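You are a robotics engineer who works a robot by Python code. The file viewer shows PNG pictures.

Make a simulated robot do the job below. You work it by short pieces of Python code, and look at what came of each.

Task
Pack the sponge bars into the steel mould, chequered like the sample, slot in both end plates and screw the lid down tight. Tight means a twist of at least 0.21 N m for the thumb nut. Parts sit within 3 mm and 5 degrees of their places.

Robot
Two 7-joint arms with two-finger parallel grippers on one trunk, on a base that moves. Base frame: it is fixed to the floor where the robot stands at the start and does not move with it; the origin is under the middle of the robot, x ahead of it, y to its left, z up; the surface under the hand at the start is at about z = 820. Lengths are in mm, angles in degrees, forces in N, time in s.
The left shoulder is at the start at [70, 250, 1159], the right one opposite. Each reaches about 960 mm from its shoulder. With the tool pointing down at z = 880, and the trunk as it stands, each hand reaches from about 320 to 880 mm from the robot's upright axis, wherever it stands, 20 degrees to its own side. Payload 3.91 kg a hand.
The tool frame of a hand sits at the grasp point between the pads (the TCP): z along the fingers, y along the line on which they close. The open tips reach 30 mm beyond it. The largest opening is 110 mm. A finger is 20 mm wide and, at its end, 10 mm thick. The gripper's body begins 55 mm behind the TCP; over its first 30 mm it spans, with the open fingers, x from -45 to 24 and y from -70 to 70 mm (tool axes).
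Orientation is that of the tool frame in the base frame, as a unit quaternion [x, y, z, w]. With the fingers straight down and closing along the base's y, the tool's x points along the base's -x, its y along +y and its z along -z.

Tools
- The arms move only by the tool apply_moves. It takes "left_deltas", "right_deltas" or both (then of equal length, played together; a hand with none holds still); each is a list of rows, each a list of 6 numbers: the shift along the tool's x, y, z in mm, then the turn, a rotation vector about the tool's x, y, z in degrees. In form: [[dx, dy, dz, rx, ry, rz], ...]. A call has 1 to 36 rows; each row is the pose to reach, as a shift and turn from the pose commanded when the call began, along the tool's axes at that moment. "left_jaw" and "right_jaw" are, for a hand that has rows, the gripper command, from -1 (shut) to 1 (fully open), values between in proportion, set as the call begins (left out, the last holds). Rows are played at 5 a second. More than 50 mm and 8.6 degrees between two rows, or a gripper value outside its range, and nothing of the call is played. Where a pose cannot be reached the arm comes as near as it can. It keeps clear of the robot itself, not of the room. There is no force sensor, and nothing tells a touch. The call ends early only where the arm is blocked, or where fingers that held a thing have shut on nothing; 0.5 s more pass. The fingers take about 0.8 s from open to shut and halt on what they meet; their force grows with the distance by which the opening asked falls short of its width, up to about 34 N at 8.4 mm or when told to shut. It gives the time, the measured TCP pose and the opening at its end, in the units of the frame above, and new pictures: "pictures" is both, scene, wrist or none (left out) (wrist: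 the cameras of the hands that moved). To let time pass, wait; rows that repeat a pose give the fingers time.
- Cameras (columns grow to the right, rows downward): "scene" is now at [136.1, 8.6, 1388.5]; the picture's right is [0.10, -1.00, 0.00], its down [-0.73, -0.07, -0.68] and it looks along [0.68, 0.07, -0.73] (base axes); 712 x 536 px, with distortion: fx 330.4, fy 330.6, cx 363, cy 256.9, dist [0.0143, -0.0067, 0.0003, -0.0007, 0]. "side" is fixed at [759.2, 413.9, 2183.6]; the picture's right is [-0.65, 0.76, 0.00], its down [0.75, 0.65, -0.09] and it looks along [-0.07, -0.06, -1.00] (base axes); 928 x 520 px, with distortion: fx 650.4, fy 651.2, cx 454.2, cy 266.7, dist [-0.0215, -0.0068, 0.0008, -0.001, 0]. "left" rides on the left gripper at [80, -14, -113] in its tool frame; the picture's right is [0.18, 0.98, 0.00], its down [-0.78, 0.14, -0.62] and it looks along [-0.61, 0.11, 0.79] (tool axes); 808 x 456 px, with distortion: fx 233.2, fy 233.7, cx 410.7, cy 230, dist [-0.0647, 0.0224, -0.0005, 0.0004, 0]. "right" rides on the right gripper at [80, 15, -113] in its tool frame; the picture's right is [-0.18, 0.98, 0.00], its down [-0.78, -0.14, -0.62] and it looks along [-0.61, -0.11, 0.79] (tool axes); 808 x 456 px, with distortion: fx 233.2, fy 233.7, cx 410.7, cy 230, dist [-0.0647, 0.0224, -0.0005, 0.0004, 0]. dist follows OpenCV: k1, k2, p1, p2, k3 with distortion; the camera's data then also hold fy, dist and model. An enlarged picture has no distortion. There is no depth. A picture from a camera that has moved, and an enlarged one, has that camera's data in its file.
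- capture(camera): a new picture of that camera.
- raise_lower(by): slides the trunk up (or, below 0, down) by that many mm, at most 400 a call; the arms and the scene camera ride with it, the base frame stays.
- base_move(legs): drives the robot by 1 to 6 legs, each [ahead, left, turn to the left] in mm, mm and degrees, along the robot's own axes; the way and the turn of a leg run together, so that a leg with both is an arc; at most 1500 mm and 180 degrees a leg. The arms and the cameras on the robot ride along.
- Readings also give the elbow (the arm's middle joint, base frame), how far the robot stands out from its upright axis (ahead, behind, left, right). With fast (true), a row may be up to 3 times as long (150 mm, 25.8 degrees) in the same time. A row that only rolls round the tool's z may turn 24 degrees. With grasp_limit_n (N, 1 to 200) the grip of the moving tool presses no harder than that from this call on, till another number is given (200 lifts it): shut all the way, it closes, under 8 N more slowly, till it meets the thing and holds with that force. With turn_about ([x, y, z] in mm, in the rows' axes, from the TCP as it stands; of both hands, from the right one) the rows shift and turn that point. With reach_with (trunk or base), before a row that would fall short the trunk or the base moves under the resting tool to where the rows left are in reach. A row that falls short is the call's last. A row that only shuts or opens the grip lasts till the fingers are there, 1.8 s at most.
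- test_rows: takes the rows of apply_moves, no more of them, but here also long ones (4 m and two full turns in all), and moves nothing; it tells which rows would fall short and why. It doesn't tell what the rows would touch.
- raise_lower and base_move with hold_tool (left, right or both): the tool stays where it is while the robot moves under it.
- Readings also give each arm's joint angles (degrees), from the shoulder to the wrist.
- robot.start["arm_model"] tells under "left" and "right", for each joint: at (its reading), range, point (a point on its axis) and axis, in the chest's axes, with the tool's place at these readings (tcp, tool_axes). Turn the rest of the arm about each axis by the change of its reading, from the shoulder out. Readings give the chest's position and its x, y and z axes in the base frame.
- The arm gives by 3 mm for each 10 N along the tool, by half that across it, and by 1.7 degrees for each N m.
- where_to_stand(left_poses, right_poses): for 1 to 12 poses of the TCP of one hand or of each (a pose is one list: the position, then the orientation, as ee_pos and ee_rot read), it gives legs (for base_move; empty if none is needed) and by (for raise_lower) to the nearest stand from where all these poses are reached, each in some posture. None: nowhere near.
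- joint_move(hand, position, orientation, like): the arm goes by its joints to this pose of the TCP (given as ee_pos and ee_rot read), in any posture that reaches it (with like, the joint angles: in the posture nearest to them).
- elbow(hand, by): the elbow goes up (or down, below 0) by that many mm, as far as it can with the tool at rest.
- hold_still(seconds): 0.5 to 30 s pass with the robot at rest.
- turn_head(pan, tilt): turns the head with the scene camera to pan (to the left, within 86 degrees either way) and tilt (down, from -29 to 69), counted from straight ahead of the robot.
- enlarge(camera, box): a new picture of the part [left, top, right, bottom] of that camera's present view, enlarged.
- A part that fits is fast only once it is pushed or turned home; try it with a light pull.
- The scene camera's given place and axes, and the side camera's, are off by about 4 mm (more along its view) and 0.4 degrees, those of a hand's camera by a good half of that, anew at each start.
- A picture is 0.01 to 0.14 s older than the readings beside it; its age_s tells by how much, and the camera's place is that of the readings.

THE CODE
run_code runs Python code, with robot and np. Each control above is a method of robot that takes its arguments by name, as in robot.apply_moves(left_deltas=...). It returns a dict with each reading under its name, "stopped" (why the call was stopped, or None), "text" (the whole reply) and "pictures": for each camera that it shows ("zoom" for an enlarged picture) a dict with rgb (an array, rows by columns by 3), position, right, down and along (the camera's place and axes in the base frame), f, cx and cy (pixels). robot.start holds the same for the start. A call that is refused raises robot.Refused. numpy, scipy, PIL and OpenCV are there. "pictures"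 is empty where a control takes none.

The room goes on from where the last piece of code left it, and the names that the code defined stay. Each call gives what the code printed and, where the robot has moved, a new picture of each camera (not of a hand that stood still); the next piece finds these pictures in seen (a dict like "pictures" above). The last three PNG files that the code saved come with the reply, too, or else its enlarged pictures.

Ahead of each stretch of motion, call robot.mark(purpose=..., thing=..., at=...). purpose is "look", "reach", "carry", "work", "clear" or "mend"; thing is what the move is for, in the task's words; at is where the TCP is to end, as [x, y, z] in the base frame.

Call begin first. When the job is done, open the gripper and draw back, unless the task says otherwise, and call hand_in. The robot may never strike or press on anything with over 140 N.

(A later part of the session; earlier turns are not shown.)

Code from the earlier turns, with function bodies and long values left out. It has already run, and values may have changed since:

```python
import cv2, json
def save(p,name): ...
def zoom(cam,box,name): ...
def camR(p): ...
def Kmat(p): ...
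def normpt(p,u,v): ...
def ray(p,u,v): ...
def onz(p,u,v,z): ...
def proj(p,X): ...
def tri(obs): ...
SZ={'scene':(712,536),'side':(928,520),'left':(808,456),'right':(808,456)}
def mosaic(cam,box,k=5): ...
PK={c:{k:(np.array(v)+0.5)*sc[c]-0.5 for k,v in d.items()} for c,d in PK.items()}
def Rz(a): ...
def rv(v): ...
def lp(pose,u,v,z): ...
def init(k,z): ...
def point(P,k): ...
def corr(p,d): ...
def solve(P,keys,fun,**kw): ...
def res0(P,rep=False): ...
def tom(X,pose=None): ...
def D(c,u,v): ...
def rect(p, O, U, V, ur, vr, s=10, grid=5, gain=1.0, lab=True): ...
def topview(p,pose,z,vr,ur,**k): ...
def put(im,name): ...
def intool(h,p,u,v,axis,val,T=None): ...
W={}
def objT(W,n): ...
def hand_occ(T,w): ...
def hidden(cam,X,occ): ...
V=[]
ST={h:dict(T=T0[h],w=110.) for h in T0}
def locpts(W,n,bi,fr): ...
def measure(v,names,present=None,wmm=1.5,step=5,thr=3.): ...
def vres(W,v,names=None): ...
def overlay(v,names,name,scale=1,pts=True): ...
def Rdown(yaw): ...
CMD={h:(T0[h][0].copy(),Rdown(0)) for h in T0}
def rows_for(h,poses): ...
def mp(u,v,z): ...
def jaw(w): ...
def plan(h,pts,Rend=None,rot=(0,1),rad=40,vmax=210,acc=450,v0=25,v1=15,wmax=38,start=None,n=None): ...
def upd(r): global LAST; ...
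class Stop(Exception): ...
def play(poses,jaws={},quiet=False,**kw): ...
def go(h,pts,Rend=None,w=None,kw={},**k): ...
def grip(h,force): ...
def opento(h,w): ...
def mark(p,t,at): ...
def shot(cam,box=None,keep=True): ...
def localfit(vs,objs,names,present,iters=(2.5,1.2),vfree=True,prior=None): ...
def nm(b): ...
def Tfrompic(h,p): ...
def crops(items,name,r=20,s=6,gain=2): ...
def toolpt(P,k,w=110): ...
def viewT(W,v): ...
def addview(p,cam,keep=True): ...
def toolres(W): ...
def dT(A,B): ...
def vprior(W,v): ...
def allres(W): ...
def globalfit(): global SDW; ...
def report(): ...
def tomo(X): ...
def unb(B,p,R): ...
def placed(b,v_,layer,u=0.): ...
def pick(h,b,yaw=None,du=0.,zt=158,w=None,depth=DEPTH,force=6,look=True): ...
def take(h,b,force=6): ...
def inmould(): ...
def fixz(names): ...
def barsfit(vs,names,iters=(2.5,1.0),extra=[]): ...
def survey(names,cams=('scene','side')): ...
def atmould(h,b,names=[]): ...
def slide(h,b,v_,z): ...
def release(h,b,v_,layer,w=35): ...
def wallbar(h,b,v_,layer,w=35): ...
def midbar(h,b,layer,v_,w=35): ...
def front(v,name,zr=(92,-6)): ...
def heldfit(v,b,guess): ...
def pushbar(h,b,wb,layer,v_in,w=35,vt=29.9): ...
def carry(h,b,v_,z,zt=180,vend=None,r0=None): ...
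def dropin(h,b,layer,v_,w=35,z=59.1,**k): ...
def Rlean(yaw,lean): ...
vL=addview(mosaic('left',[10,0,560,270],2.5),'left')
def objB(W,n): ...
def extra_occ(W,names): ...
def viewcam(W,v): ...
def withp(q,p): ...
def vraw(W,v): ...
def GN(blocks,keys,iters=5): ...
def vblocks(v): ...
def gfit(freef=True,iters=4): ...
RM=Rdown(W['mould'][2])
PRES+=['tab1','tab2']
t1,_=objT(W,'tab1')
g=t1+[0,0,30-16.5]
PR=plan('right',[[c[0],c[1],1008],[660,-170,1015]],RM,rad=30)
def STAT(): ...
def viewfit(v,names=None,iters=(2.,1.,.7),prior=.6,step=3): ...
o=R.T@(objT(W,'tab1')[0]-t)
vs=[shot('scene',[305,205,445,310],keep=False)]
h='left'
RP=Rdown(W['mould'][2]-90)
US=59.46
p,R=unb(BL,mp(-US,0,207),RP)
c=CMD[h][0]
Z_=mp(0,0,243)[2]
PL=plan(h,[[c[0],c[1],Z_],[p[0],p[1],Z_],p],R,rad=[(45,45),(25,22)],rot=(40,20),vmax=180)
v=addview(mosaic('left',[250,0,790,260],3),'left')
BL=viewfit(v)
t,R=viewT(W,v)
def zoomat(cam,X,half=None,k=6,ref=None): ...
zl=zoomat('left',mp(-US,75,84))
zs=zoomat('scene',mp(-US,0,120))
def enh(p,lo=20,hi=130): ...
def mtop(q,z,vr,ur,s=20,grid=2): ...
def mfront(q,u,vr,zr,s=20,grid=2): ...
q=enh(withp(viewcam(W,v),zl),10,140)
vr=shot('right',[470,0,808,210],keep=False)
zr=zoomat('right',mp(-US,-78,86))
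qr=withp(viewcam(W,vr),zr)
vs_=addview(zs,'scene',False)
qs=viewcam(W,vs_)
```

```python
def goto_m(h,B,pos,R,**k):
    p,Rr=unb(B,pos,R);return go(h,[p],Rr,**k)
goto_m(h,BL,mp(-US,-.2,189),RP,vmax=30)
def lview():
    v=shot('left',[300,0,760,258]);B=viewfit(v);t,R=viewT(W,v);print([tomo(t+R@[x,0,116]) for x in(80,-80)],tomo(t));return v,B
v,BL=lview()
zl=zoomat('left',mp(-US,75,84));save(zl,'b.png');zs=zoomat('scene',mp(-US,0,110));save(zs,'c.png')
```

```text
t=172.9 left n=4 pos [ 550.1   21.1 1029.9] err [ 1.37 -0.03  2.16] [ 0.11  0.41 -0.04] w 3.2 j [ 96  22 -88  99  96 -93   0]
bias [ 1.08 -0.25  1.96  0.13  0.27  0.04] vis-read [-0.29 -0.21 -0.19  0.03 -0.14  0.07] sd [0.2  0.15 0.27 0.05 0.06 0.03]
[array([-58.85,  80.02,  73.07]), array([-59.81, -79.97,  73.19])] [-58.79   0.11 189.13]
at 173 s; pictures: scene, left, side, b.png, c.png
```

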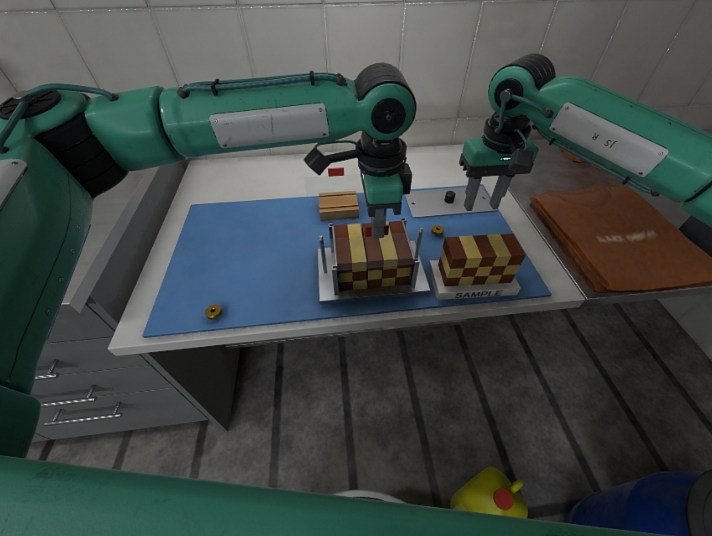

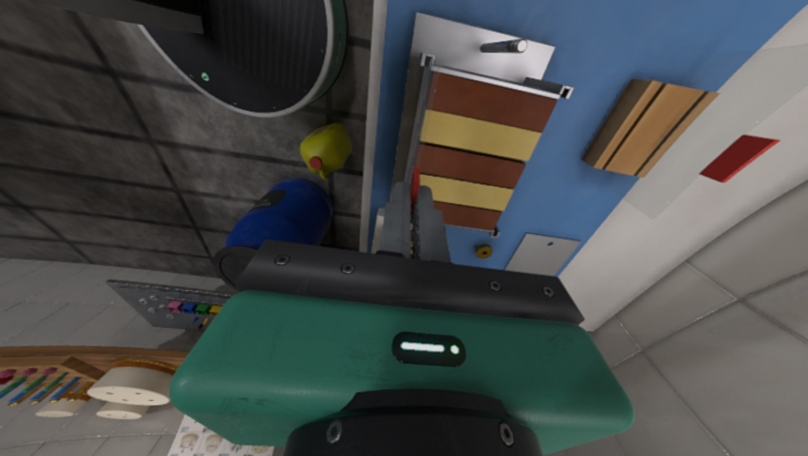

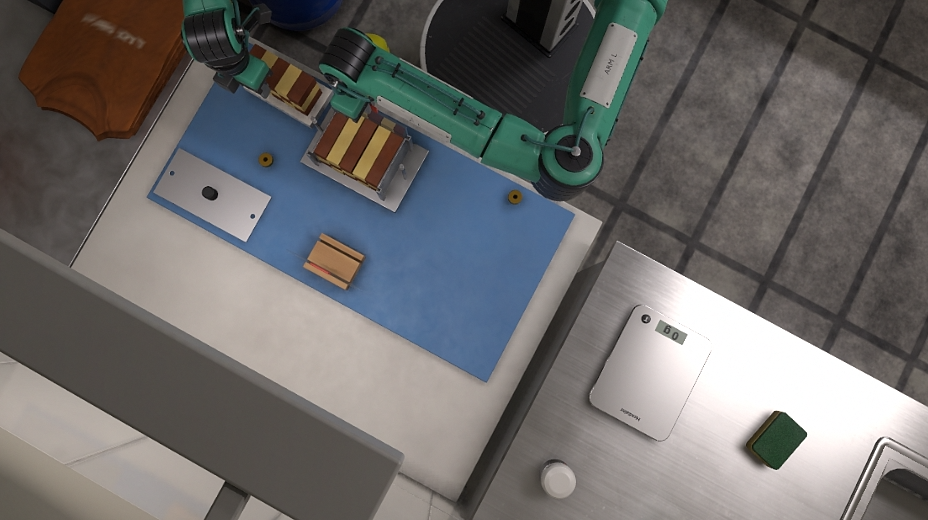

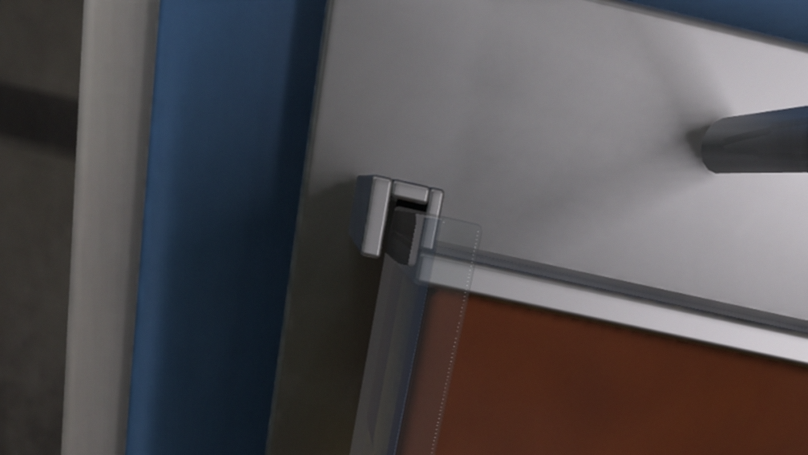

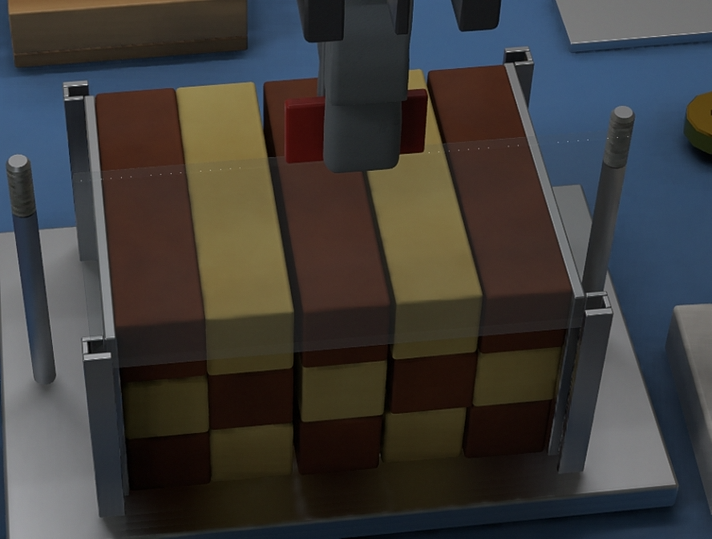

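```python
mark('work','end plate',mp(-US,0,116))
BL=BL+[0,0,0,0,0,.15]
goto_m(h,BL,mp(-US,0,114.2),RP,vmax=70,v1=10)
v,B_=lview()
zs=zoomat('scene',mp(-US,0,60),k=5.5);save(zs,'c.png');vs_=addview(zs,'scene',False);viewfit(vs_,['mould']);qs=viewcam(W,vs_)
put(mfront(enh(qs,0,140),-US-1.5,(90,-90),(112,-10),s=7,grid=10),'a.png')
```

```text
t=174.7 left n=7 pos [547.7  20.5 957. ] err [-0.4  -0.38  4.19] [-0.03  0.25 -0.07] w 3.2 j [ 90  22 -92 100  90 -88   0]
bias [ 0.75 -0.04  4.32  0.11  0.25  0.03] vis-read [1.15 0.34 0.13 0.14 0.   0.1 ] sd [0.19 0.1  0.31 0.07 0.09 0.04]
[array([-59.5 ,  80.22,   0.52]), array([-59.93, -79.78,   0.59])] [-59.73   0.27 116.56]
at 175 s; pictures: scene, left, side, c.png, a.png
```

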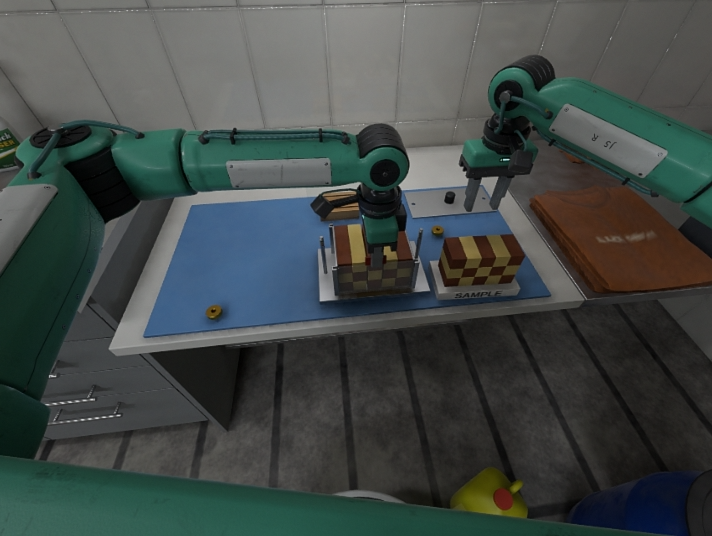

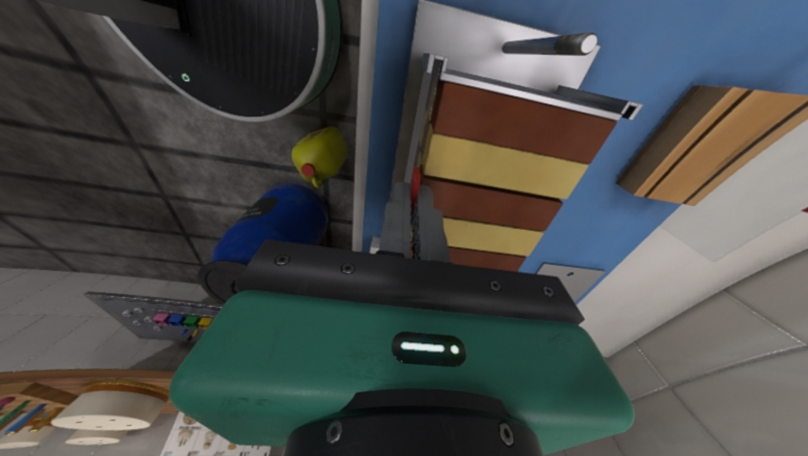

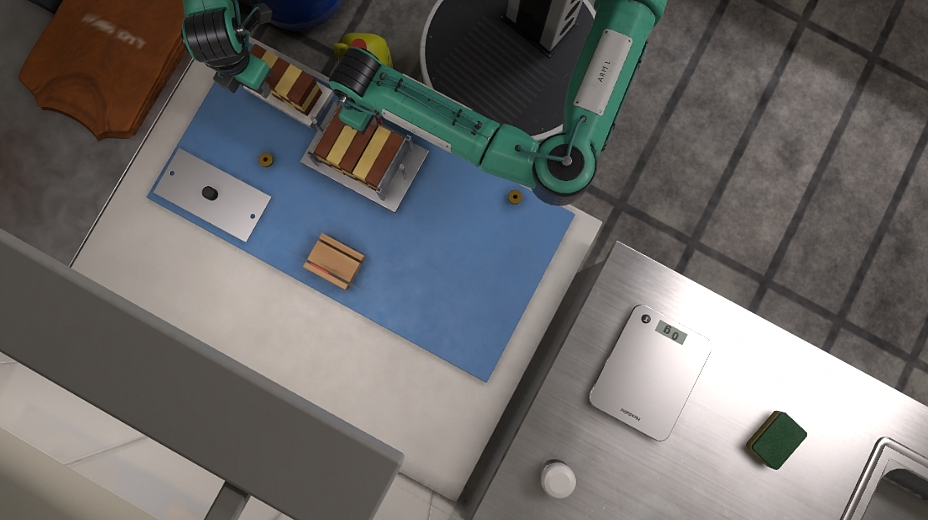

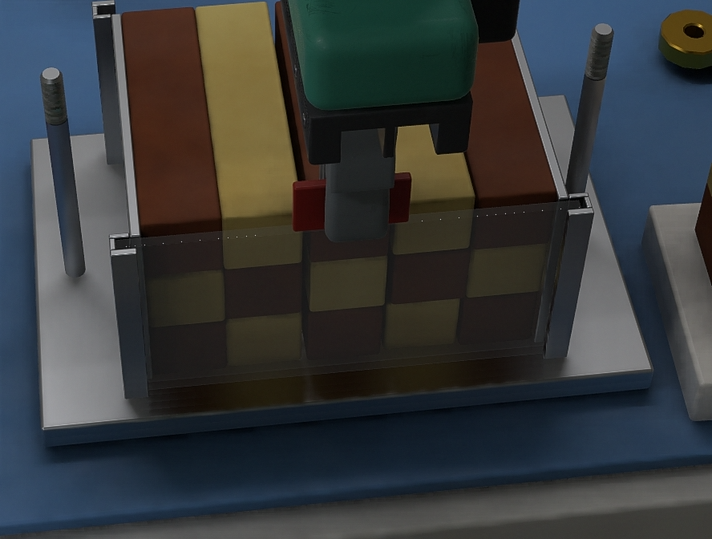

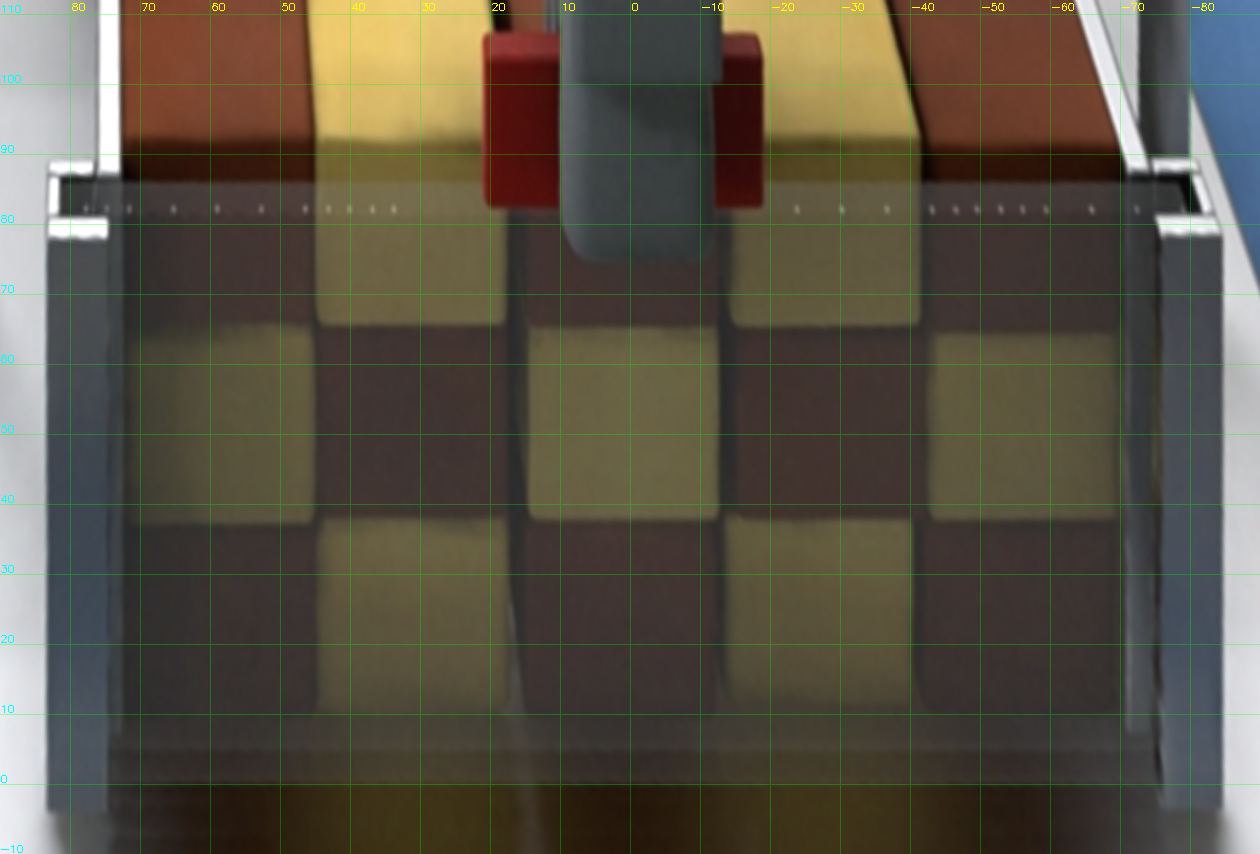

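```python
mark('clear','end plate',mp(-US,0,150))
play({h:[(CMD[h][0]+[0,0,2.5],CMD[h][1])]},{h:jaw(20)})
W['tabN']=np.r_[mp(-US,0,104),0,0,W['mould'][2]]
t2,_=objT(W,'tab2');R2=Rlean(12.7-90,15);g=t2+[0,0,-14.7]+Rz(12.7)@[0,-2,0]-R2@[0,0,30]
BL=np.array([.5,1.3,1.1,-.25,.35,.15]);p,R=unb(BL,g,R2);c=CMD[h][0]
PL=plan(h,[[c[0],c[1],1005],[p[0],p[1],1005],p],R,rad=[(22,40),(40,22)],rot=(35,35))
t=robot.test_rows(left_deltas=rows_for(h,PL+[(p+[0,0,125],R)]))['text'];print(t);assert 'every row' in t
mark('reach','end plate',g);play({h:PL})
v=addview(mosaic('left',[10,0,560,270],2),'left');BL=viewfit(v);overlay(v,PRES,'a.png',1)
t,R=viewT(W,v);o=R.T@(t2-t);print('tab in tool',o,'plan',R2.T@(t2-g))
```

```text
t=175.4 left n=1 pos [547.8  20.2 957.1] err [-0.3  -0.68  1.79] [-0.04  0.41 -0.07] w 19.9 j [ 90  22 -92 100  90 -88   0]
every row is in reach
t=179.3 left n=14 pos [838.4 145.2 952.5] err [0.34 0.37 0.95] [-0.04  0.31  0.07] w 19.9 j [ 87  10 -82  30  94 -83 -58]
bias [ 0.53 -0.3   0.93  0.08  0.25 -0.09] vis-read [ 0.19 -0.67 -0.02  0.13 -0.07 -0.16] sd [0.1  0.16 0.3  0.06 0.06 0.04]
tab in tool [-0.48  0.3  14.71] plan [-1.87 -0.   15.28]
at 179 s; pictures: scene, left, side, a.png
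```

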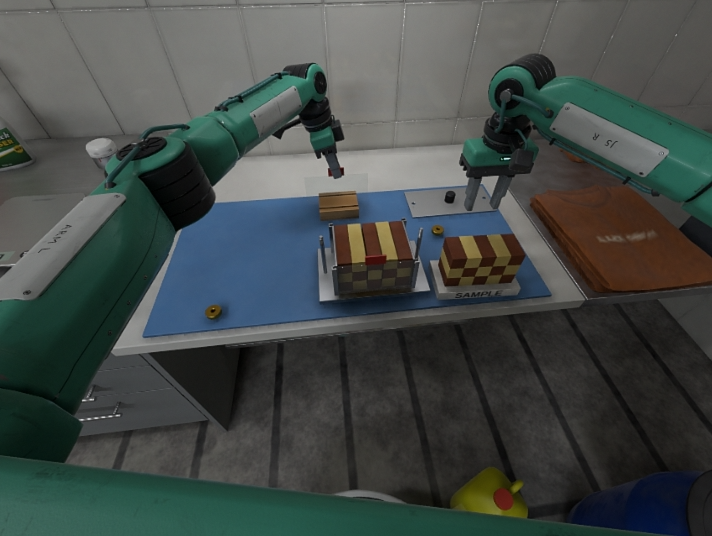

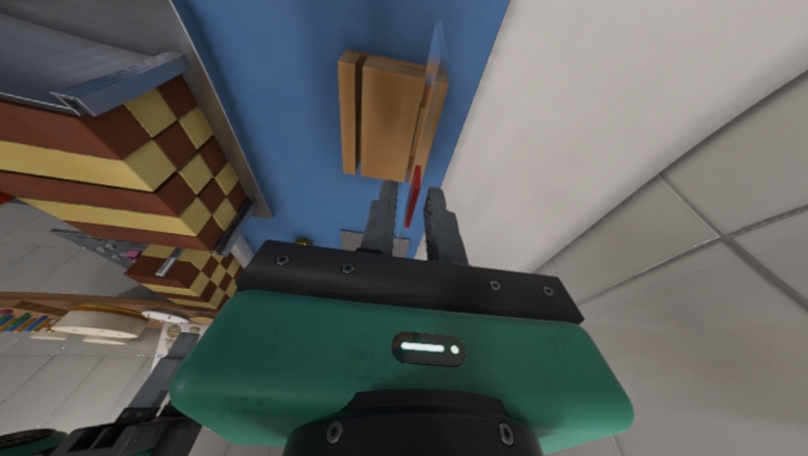

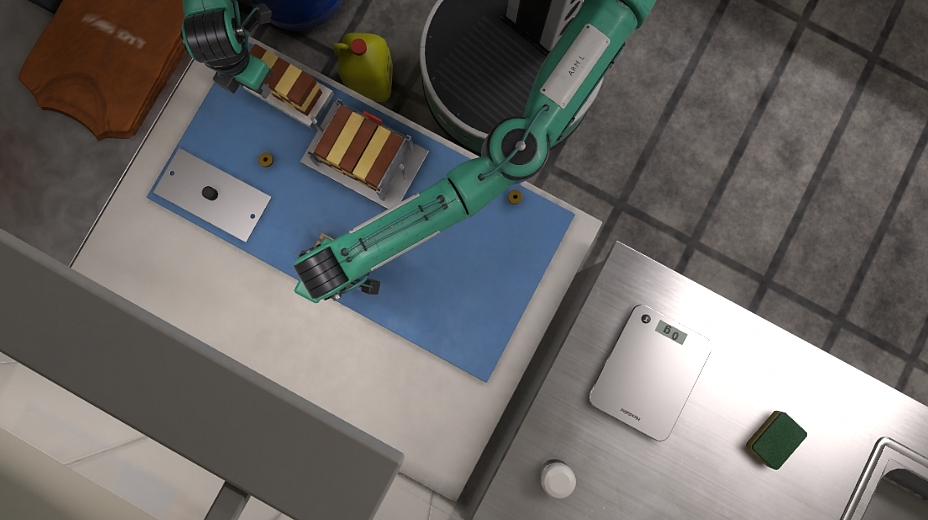

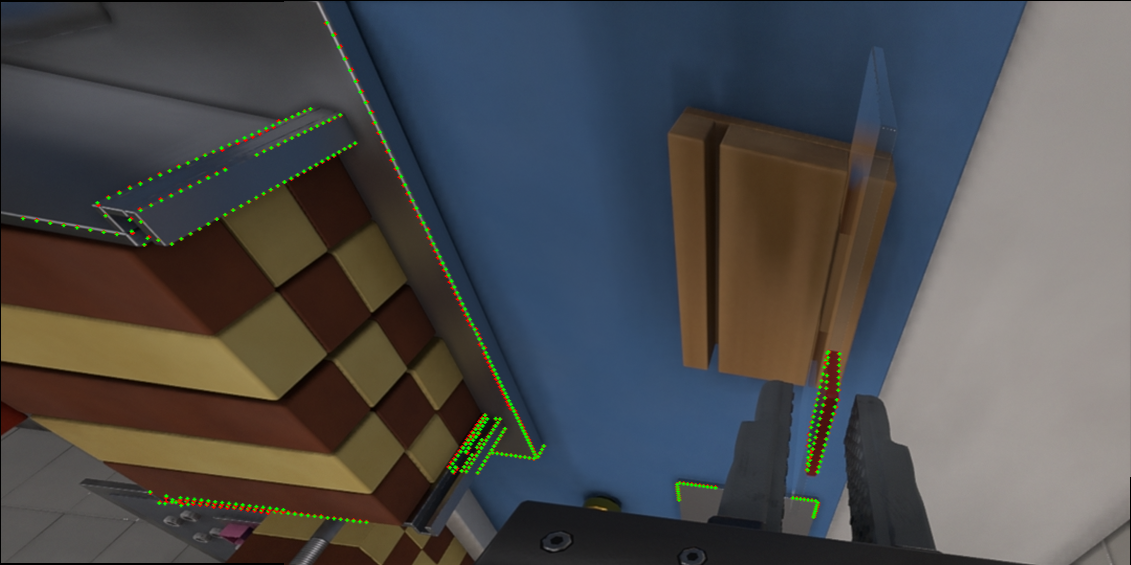

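```python
up=R.T@[0,0,1];lean=np.degrees(np.arctan2(-up[0],-up[2]));print(lean)
o2=o*[1,0,1];RP2=Rlean(W['mould'][2]-90,lean);RM0=Rz(W['mould'][2])
grip(h,25);PRES.remove('tab2');assert 2<ST[h]['w']<5
def tcp2(zb,du=0,dv=0): return mp(US+du,dv,104+zb)-RP2@o2
BL=np.array([.8,-.1,1.7,.1,.2,.15]);p,R=unb(BL,tcp2(91),RP2);c=CMD[h][0];Z_=p[2]+28
PL=plan(h,[[c[0],c[1],Z_],[p[0],p[1],Z_],p],R,rad=[(60,50),(22,18)],rot=(40,20),vmax=170)
t=robot.test_rows(left_deltas=rows_for(h,PL+[(p-[0,0,92],R)]))['text'];print(t);assert 'every row' in t
mark('carry','end plate',tcp2(0));play({h:PL})
def lview2():
    v=addview(mosaic('left',[120,0,600,230],2.5),'left');B=viewfit(v);t,R=viewT(W,v)
    print([tomo(t+R@(o2+RP2.T@RM0@[0,x,-104])) for x in(80,-80)],tomo(t+R@o2));return v,B
v,BL=lview2()
zl=zoomat('left',mp(US,75,84));q=enh(withp(viewcam(W,v),zl),10,160)
put(np.hstack([mtop(q,z,(87,66),(49,69)) for z in(82,95,173)]),'a.png')
vr=shot('right',[470,0,808,210],keep=False);viewfit(vr,['mould'])
zr=zoomat('right',mp(US,-78,86));qr=withp(viewcam(W,vr),zr)
zs=zoomat('scene',mp(US,0,100));vs_=addview(zs,'scene',False);viewfit(vs_,['mould']);qs=viewcam(W,vs_)
put(np.hstack([mfront(enh(qs,30,130),US-1.5,(90,68),(104,76)),mfront(enh(qs,30,130),US-1.5,(-68,-90),(104,76)),mtop(enh(qr,20,170),91,(-66,-94),(47,71))]),'b.png');save(zs,'c.png')
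```

```text
14.696718167110031
t=180.7 left n=1 pos [838.3 145.4 953. ] err [0.24 0.57 1.45] [ 0.12  0.31 -0.09] w 3.3 j [ 87  10 -82  30  94 -83 -58]
every row is in reach
t=184.1 left n=12 pos [ 664.5   50.3 1049.9] err [0.85 0.04 1.91] [-0.09  0.33  0.39] w 3.3 j [ 93  25 -83  83  96 -84 -19]
bias [ 0.68 -0.08  1.05 -0.13  0.15  0.43] vis-read [-0.17 -0.12 -0.86 -0.04 -0.18  0.05] sd [0.15 0.21 0.28 0.09 0.04 0.03]
[array([58.97, 79.55, 90.04]), array([ 59.76, -80.45,  90.7 ])] [ 59.37  -0.02 194.37]
bias [-1.17 -2.55  1.94  0.21  0.14  0.06] vis-read [-0.97  0.75 -0.46  0.1   0.13  0.11] sd [0.25 0.12 0.24 0.05 0.07 0.06]
at 184 s; pictures: scene, left, side, a.png, b.png, c.png
```

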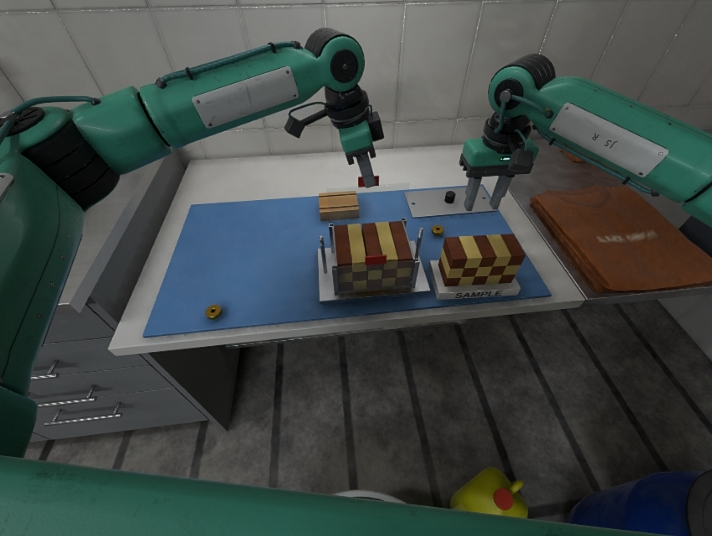

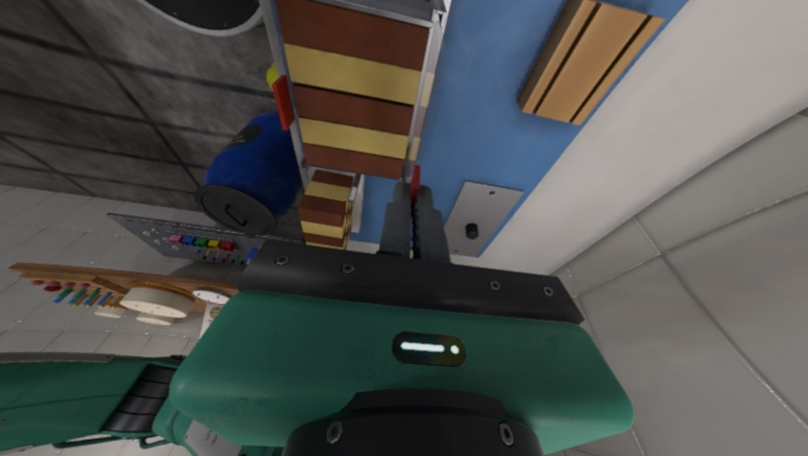

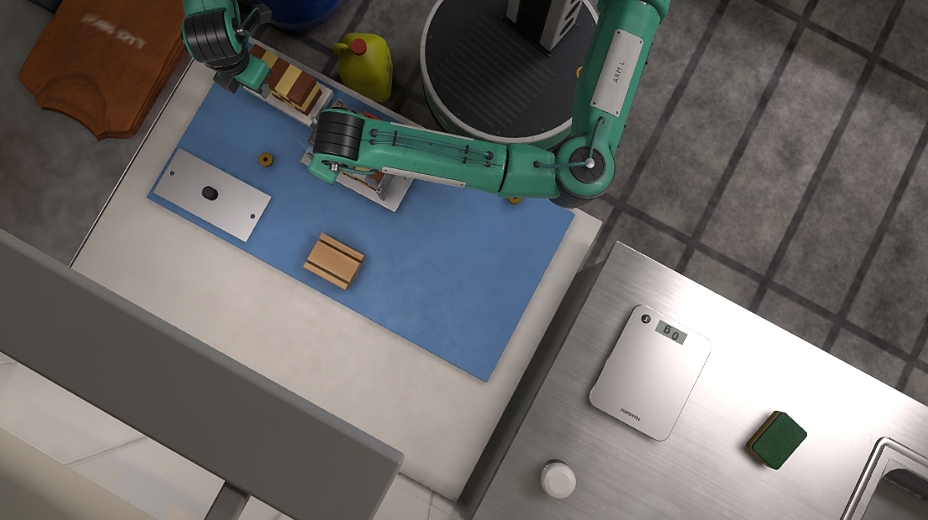

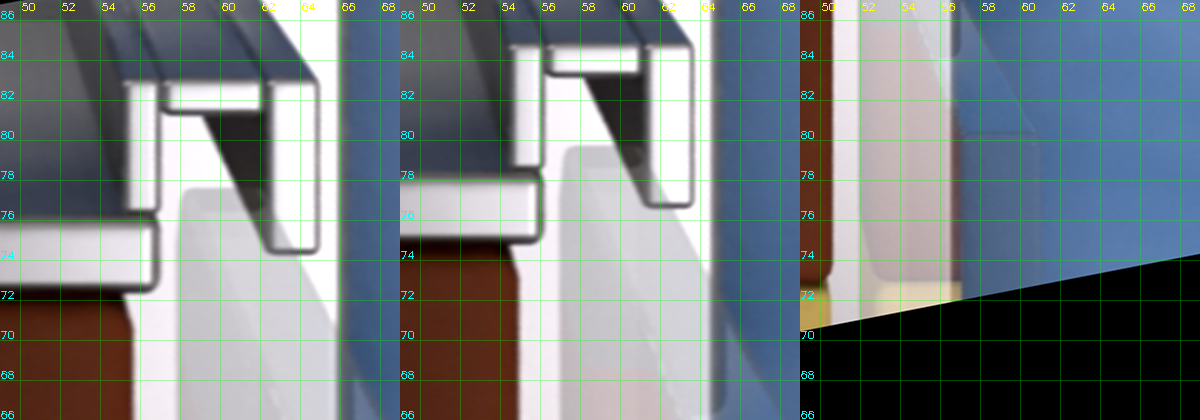

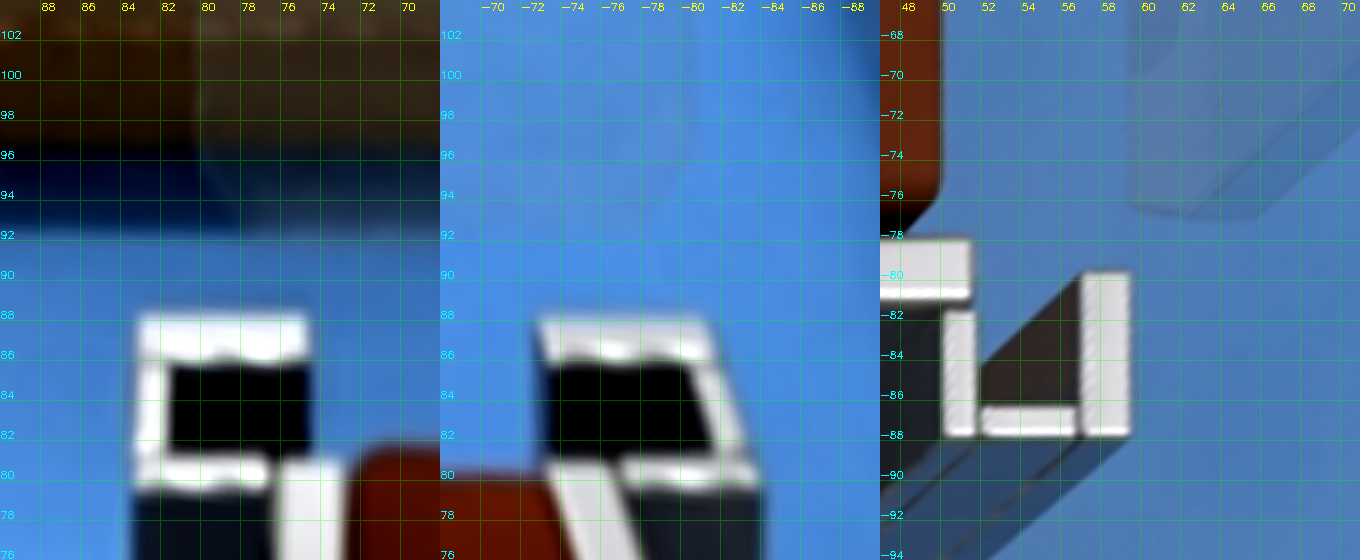

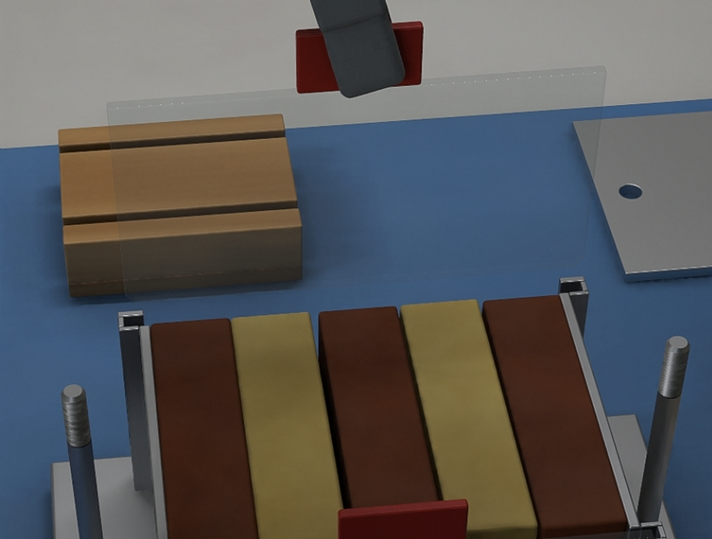

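```python
BL[5]=.33
p0_,R=unb(BL,tcp2(84,-.15),RP2);p,R=unb(BL,tcp2(73,-.15),RP2)
go(h,[p0_,p],R,vmax=22,rad=2,rot=(0,11))
v,B_=lview2()
zl=zoomat('left',mp(US,75,84));save(zl,'a.png');zr=zoomat('right',mp(US,-78,86));save(zr,'b.png')
```

```text
t=185.6 left n=5 pos [ 665.4   49.7 1032.3] err [ 1.77 -0.51  1.67] [-0.38  0.14  0.17] w 3.3 j [ 92  25 -83  83  95 -83 -19]
bias [ 0.77  0.15  0.94 -0.29  0.04  0.13] vis-read [-1.    0.66 -0.72  0.09 -0.1  -0.04] sd [0.15 0.18 0.28 0.09 0.04 0.03]
[array([59.87, 79.85, 72.66]), array([ 59.32, -80.15,  73.15])] [ 59.45   0.17 176.9 ]
at 186 s; pictures: scene, left, side, a.png, b.png
```

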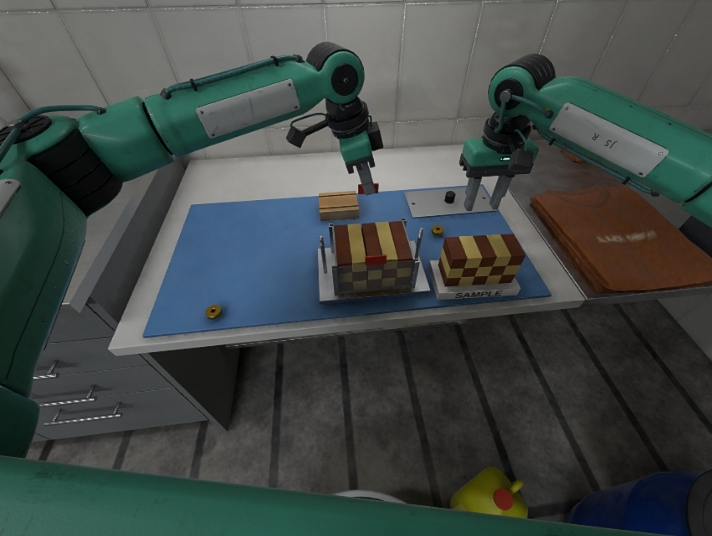

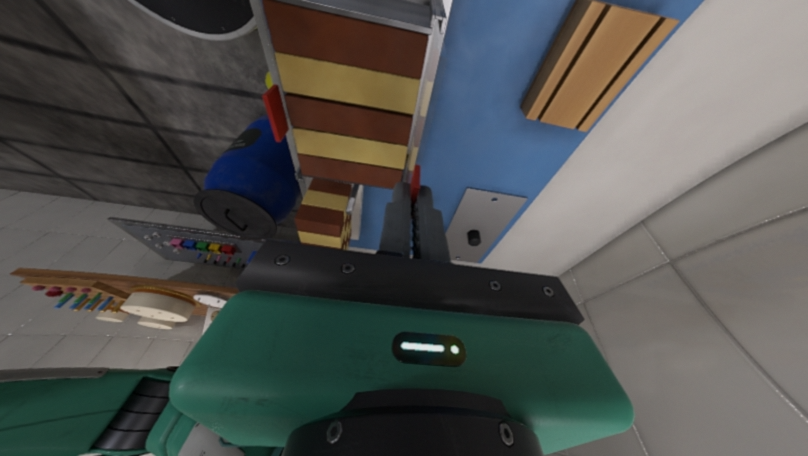

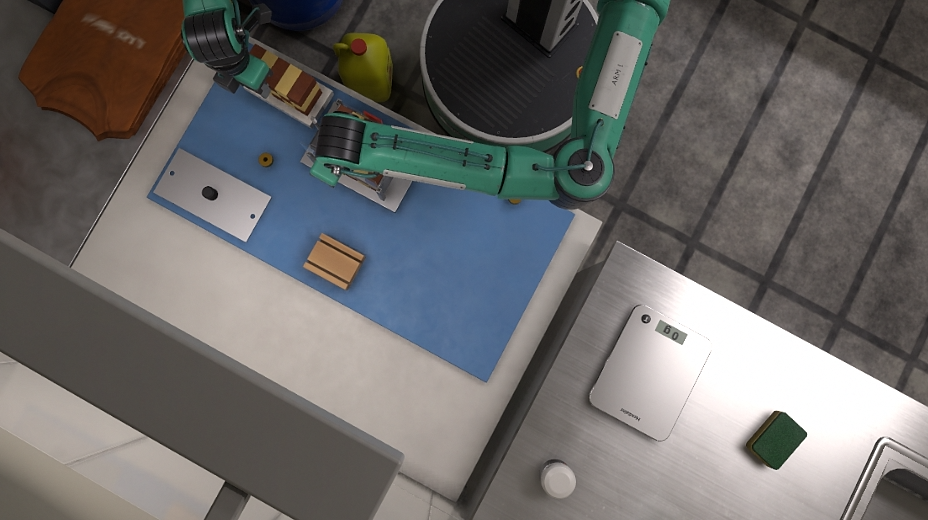

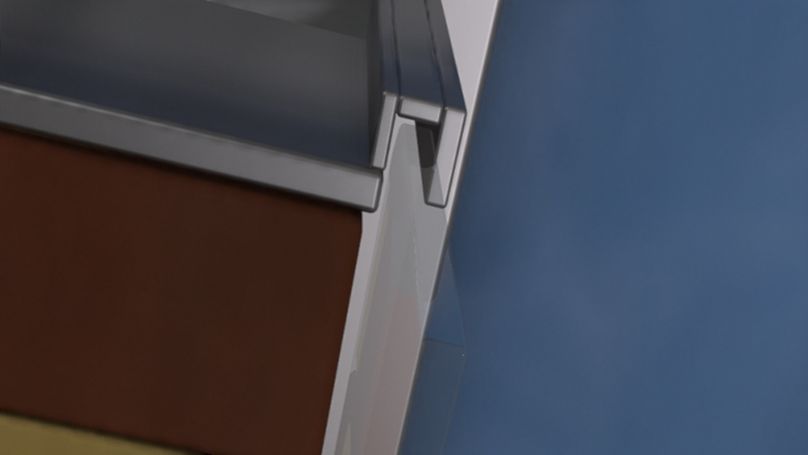

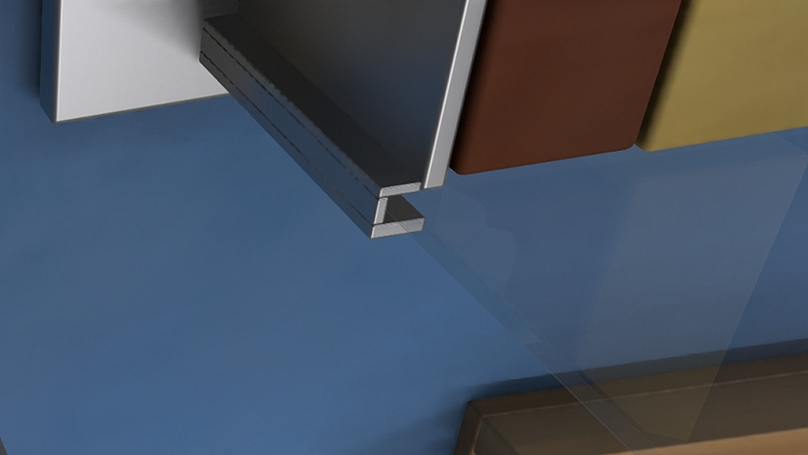

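```python
mark('work','end plate',tcp2(-1));BL[2]=1.3
goto_m(h,BL,tcp2(-3.3,-.15),RP2,vmax=70,v1=10)
v,B_=lview2()
zs=zoomat('scene',mp(0,0,70),k=5.5);save(zs,'c.png');vs_=addview(zs,'scene',False);viewfit(vs_,['mould']);qs=viewcam(W,vs_)
vr=shot('right',[470,0,808,210],keep=False);viewfit(vr,['mould'])
put(np.vstack([mfront(enh(qs,0,140),US-2,(90,-90),(112,72),s=7,grid=10),mfront(enh(viewcam(W,vr),0,160),US-2,(90,-90),(112,72),s=7,grid=10),mfront(enh(qs,0,140),-US-2,(90,-90),(112,72),s=7,grid=10)]),'a.png')
```

```text
t=187.2 left n=7 pos [663.9  48.7 957.6] err [ 0.27 -1.51  3.51] [-0.37  0.    0.35] w 3.3 j [ 86  25 -86  84  91 -77 -20]
bias [ 0.12 -0.31  4.12 -0.27 -0.21  0.31] vis-read [-0.15  1.2   0.61  0.1  -0.22 -0.04] sd [0.13 0.16 0.41 0.09 0.08 0.06]
[array([59.42, 79.46, -0.76]), array([ 59.36, -80.54,  -0.16])] [ 58.8   -0.16 103.54]
bias [-1.54 -2.62  2.17  0.21  0.15  0.05] vis-read [-0.84  0.78 -0.43  0.1   0.14  0.11] sd [0.24 0.12 0.24 0.05 0.06 0.05]
at 187 s; pictures: scene, left, side, c.png, a.png
```

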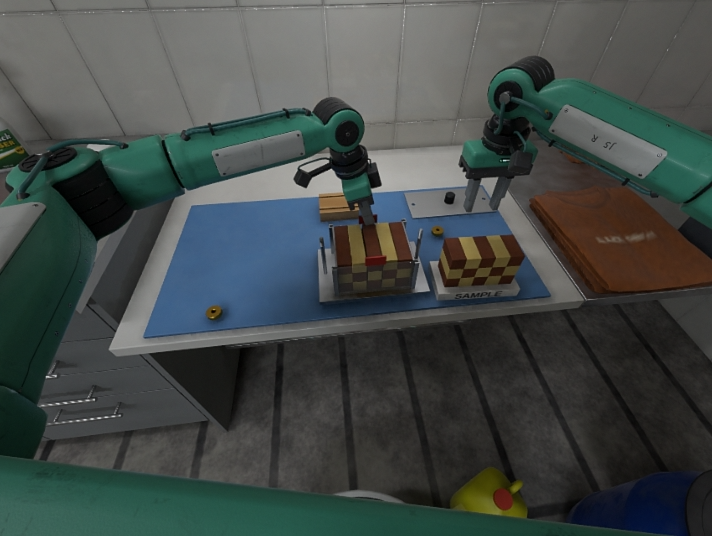

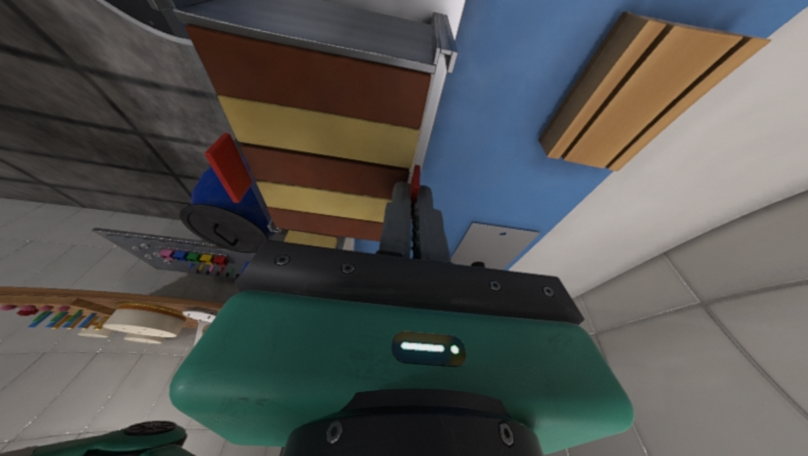

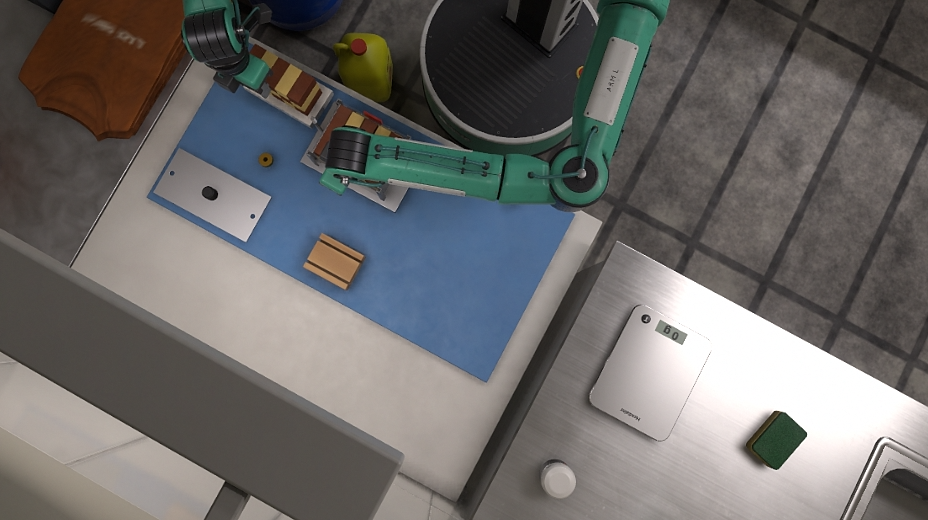

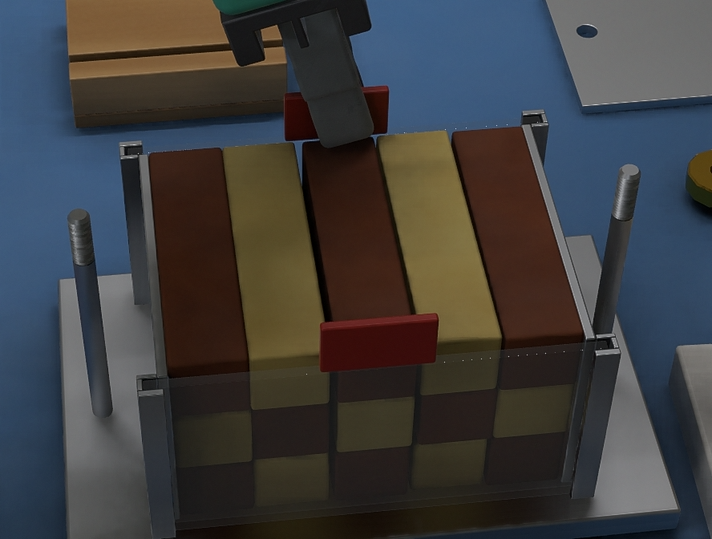

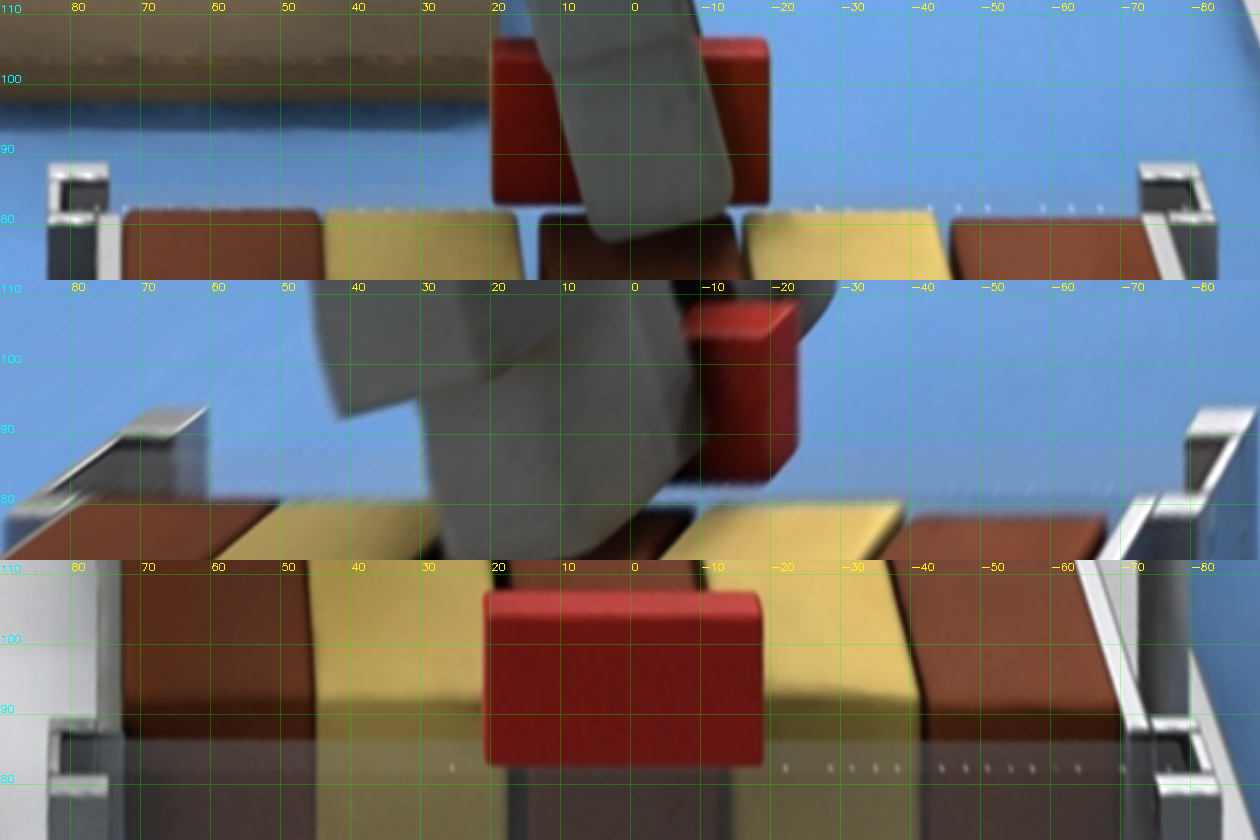

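```python
def wtop(q,X,r=20,s=8,grid=5,yaw=0,gain=1.5):
    R=Rz(yaw);return rect(q,X,R[:,1],R[:,0],(r,-r),(r,-r),s=s,grid=grid,gain=gain)
cams={c:viewcam(W,V[i]) for i,c in enumerate(['scene','side','left','right'])}
for k in['nutL','nutR','knob','holeL','holeR','studL','studR']:
    X,e=tri([(cams[c],*PK[c][k]) for c in PK if k in PK[c]]);print(k,X,e,tomo(X));globals()['X'+k]=X
r1=[wtop(viewcam(W,V[i]),XnutL) for i in(0,1,40,50)];r2=[wtop(viewcam(W,V[i]),XnutR) for i in(0,1,58,71)]
t,R=objT(W,'lid')
r3=[wtop(viewcam(W,V[58]),t+R@[0,99,4.9],r=10,s=16,grid=2,yaw=W['lid'][2],gain=1),wtop(viewcam(W,V[3]),t+R@[0,-99,4.9],r=10,s=16,grid=2,yaw=W['lid'][2],gain=1),wtop(viewcam(W,V[58]),np.r_[t[:2],Xknob[2]],gain=2.5),wtop(viewcam(W,V[58]),t+[0,0,4.9],gain=2.5)]
put(np.vstack([np.hstack(r) for r in(r1,r2,r3)]),'a.png')
def sideview(q,X,r=20,zr=(15,-25),s=10,grid=5,gain=2):
    d=q['position']-X;d[2]=0;d/=np.linalg.norm(d);return rect(q,X,np.cross([0,0,1],d),[0,0,1],(-r,r),zr,s=s,grid=grid,gain=gain)
put(np.hstack([sideview(cams['scene'],XnutR,zr=(20,-35)),sideview(cams['scene'],Xknob,zr=(15,-40),gain=3),sideview(viewcam(W,V[4]),XstudL,r=10,zr=(15,-40),gain=1.3),sideview(viewcam(W,V[58]),XstudR,r=10,zr=(15,-40),gain=1.5)]),'b.png')
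```

```text
nutL [466.8  330.51 842.91] [0.19 0.36 0.52] [-73.67 320.33   2.34]
nutR [ 748.26 -119.82  843.38] [0.32 0.33 0.7  0.22] [ 104.99 -179.78    2.8 ]
knob [ 877.44 -159.23  857.99] [0.63 0.98 0.92] [ 222.75 -245.9    17.41]
holeL [855.87 -62.48 832.22] [0.13 0.19 0.26 0.11] [ 222.36 -146.78   -8.36]
holeR [ 899.28 -255.35  832.74] [0.13 0.23 0.13 0.41] [ 223.53 -344.47   -7.84]
studL [585.97 130.05 947.89] [0.12 0.52 0.35 0.37] [ -0.12  99.02 107.31]
studR [628.4  -63.21 947.27] [0.73 0.23 0.9  0.23] [  0.   -98.85 106.69]
at 187 s; pictures: a.png, b.png
```

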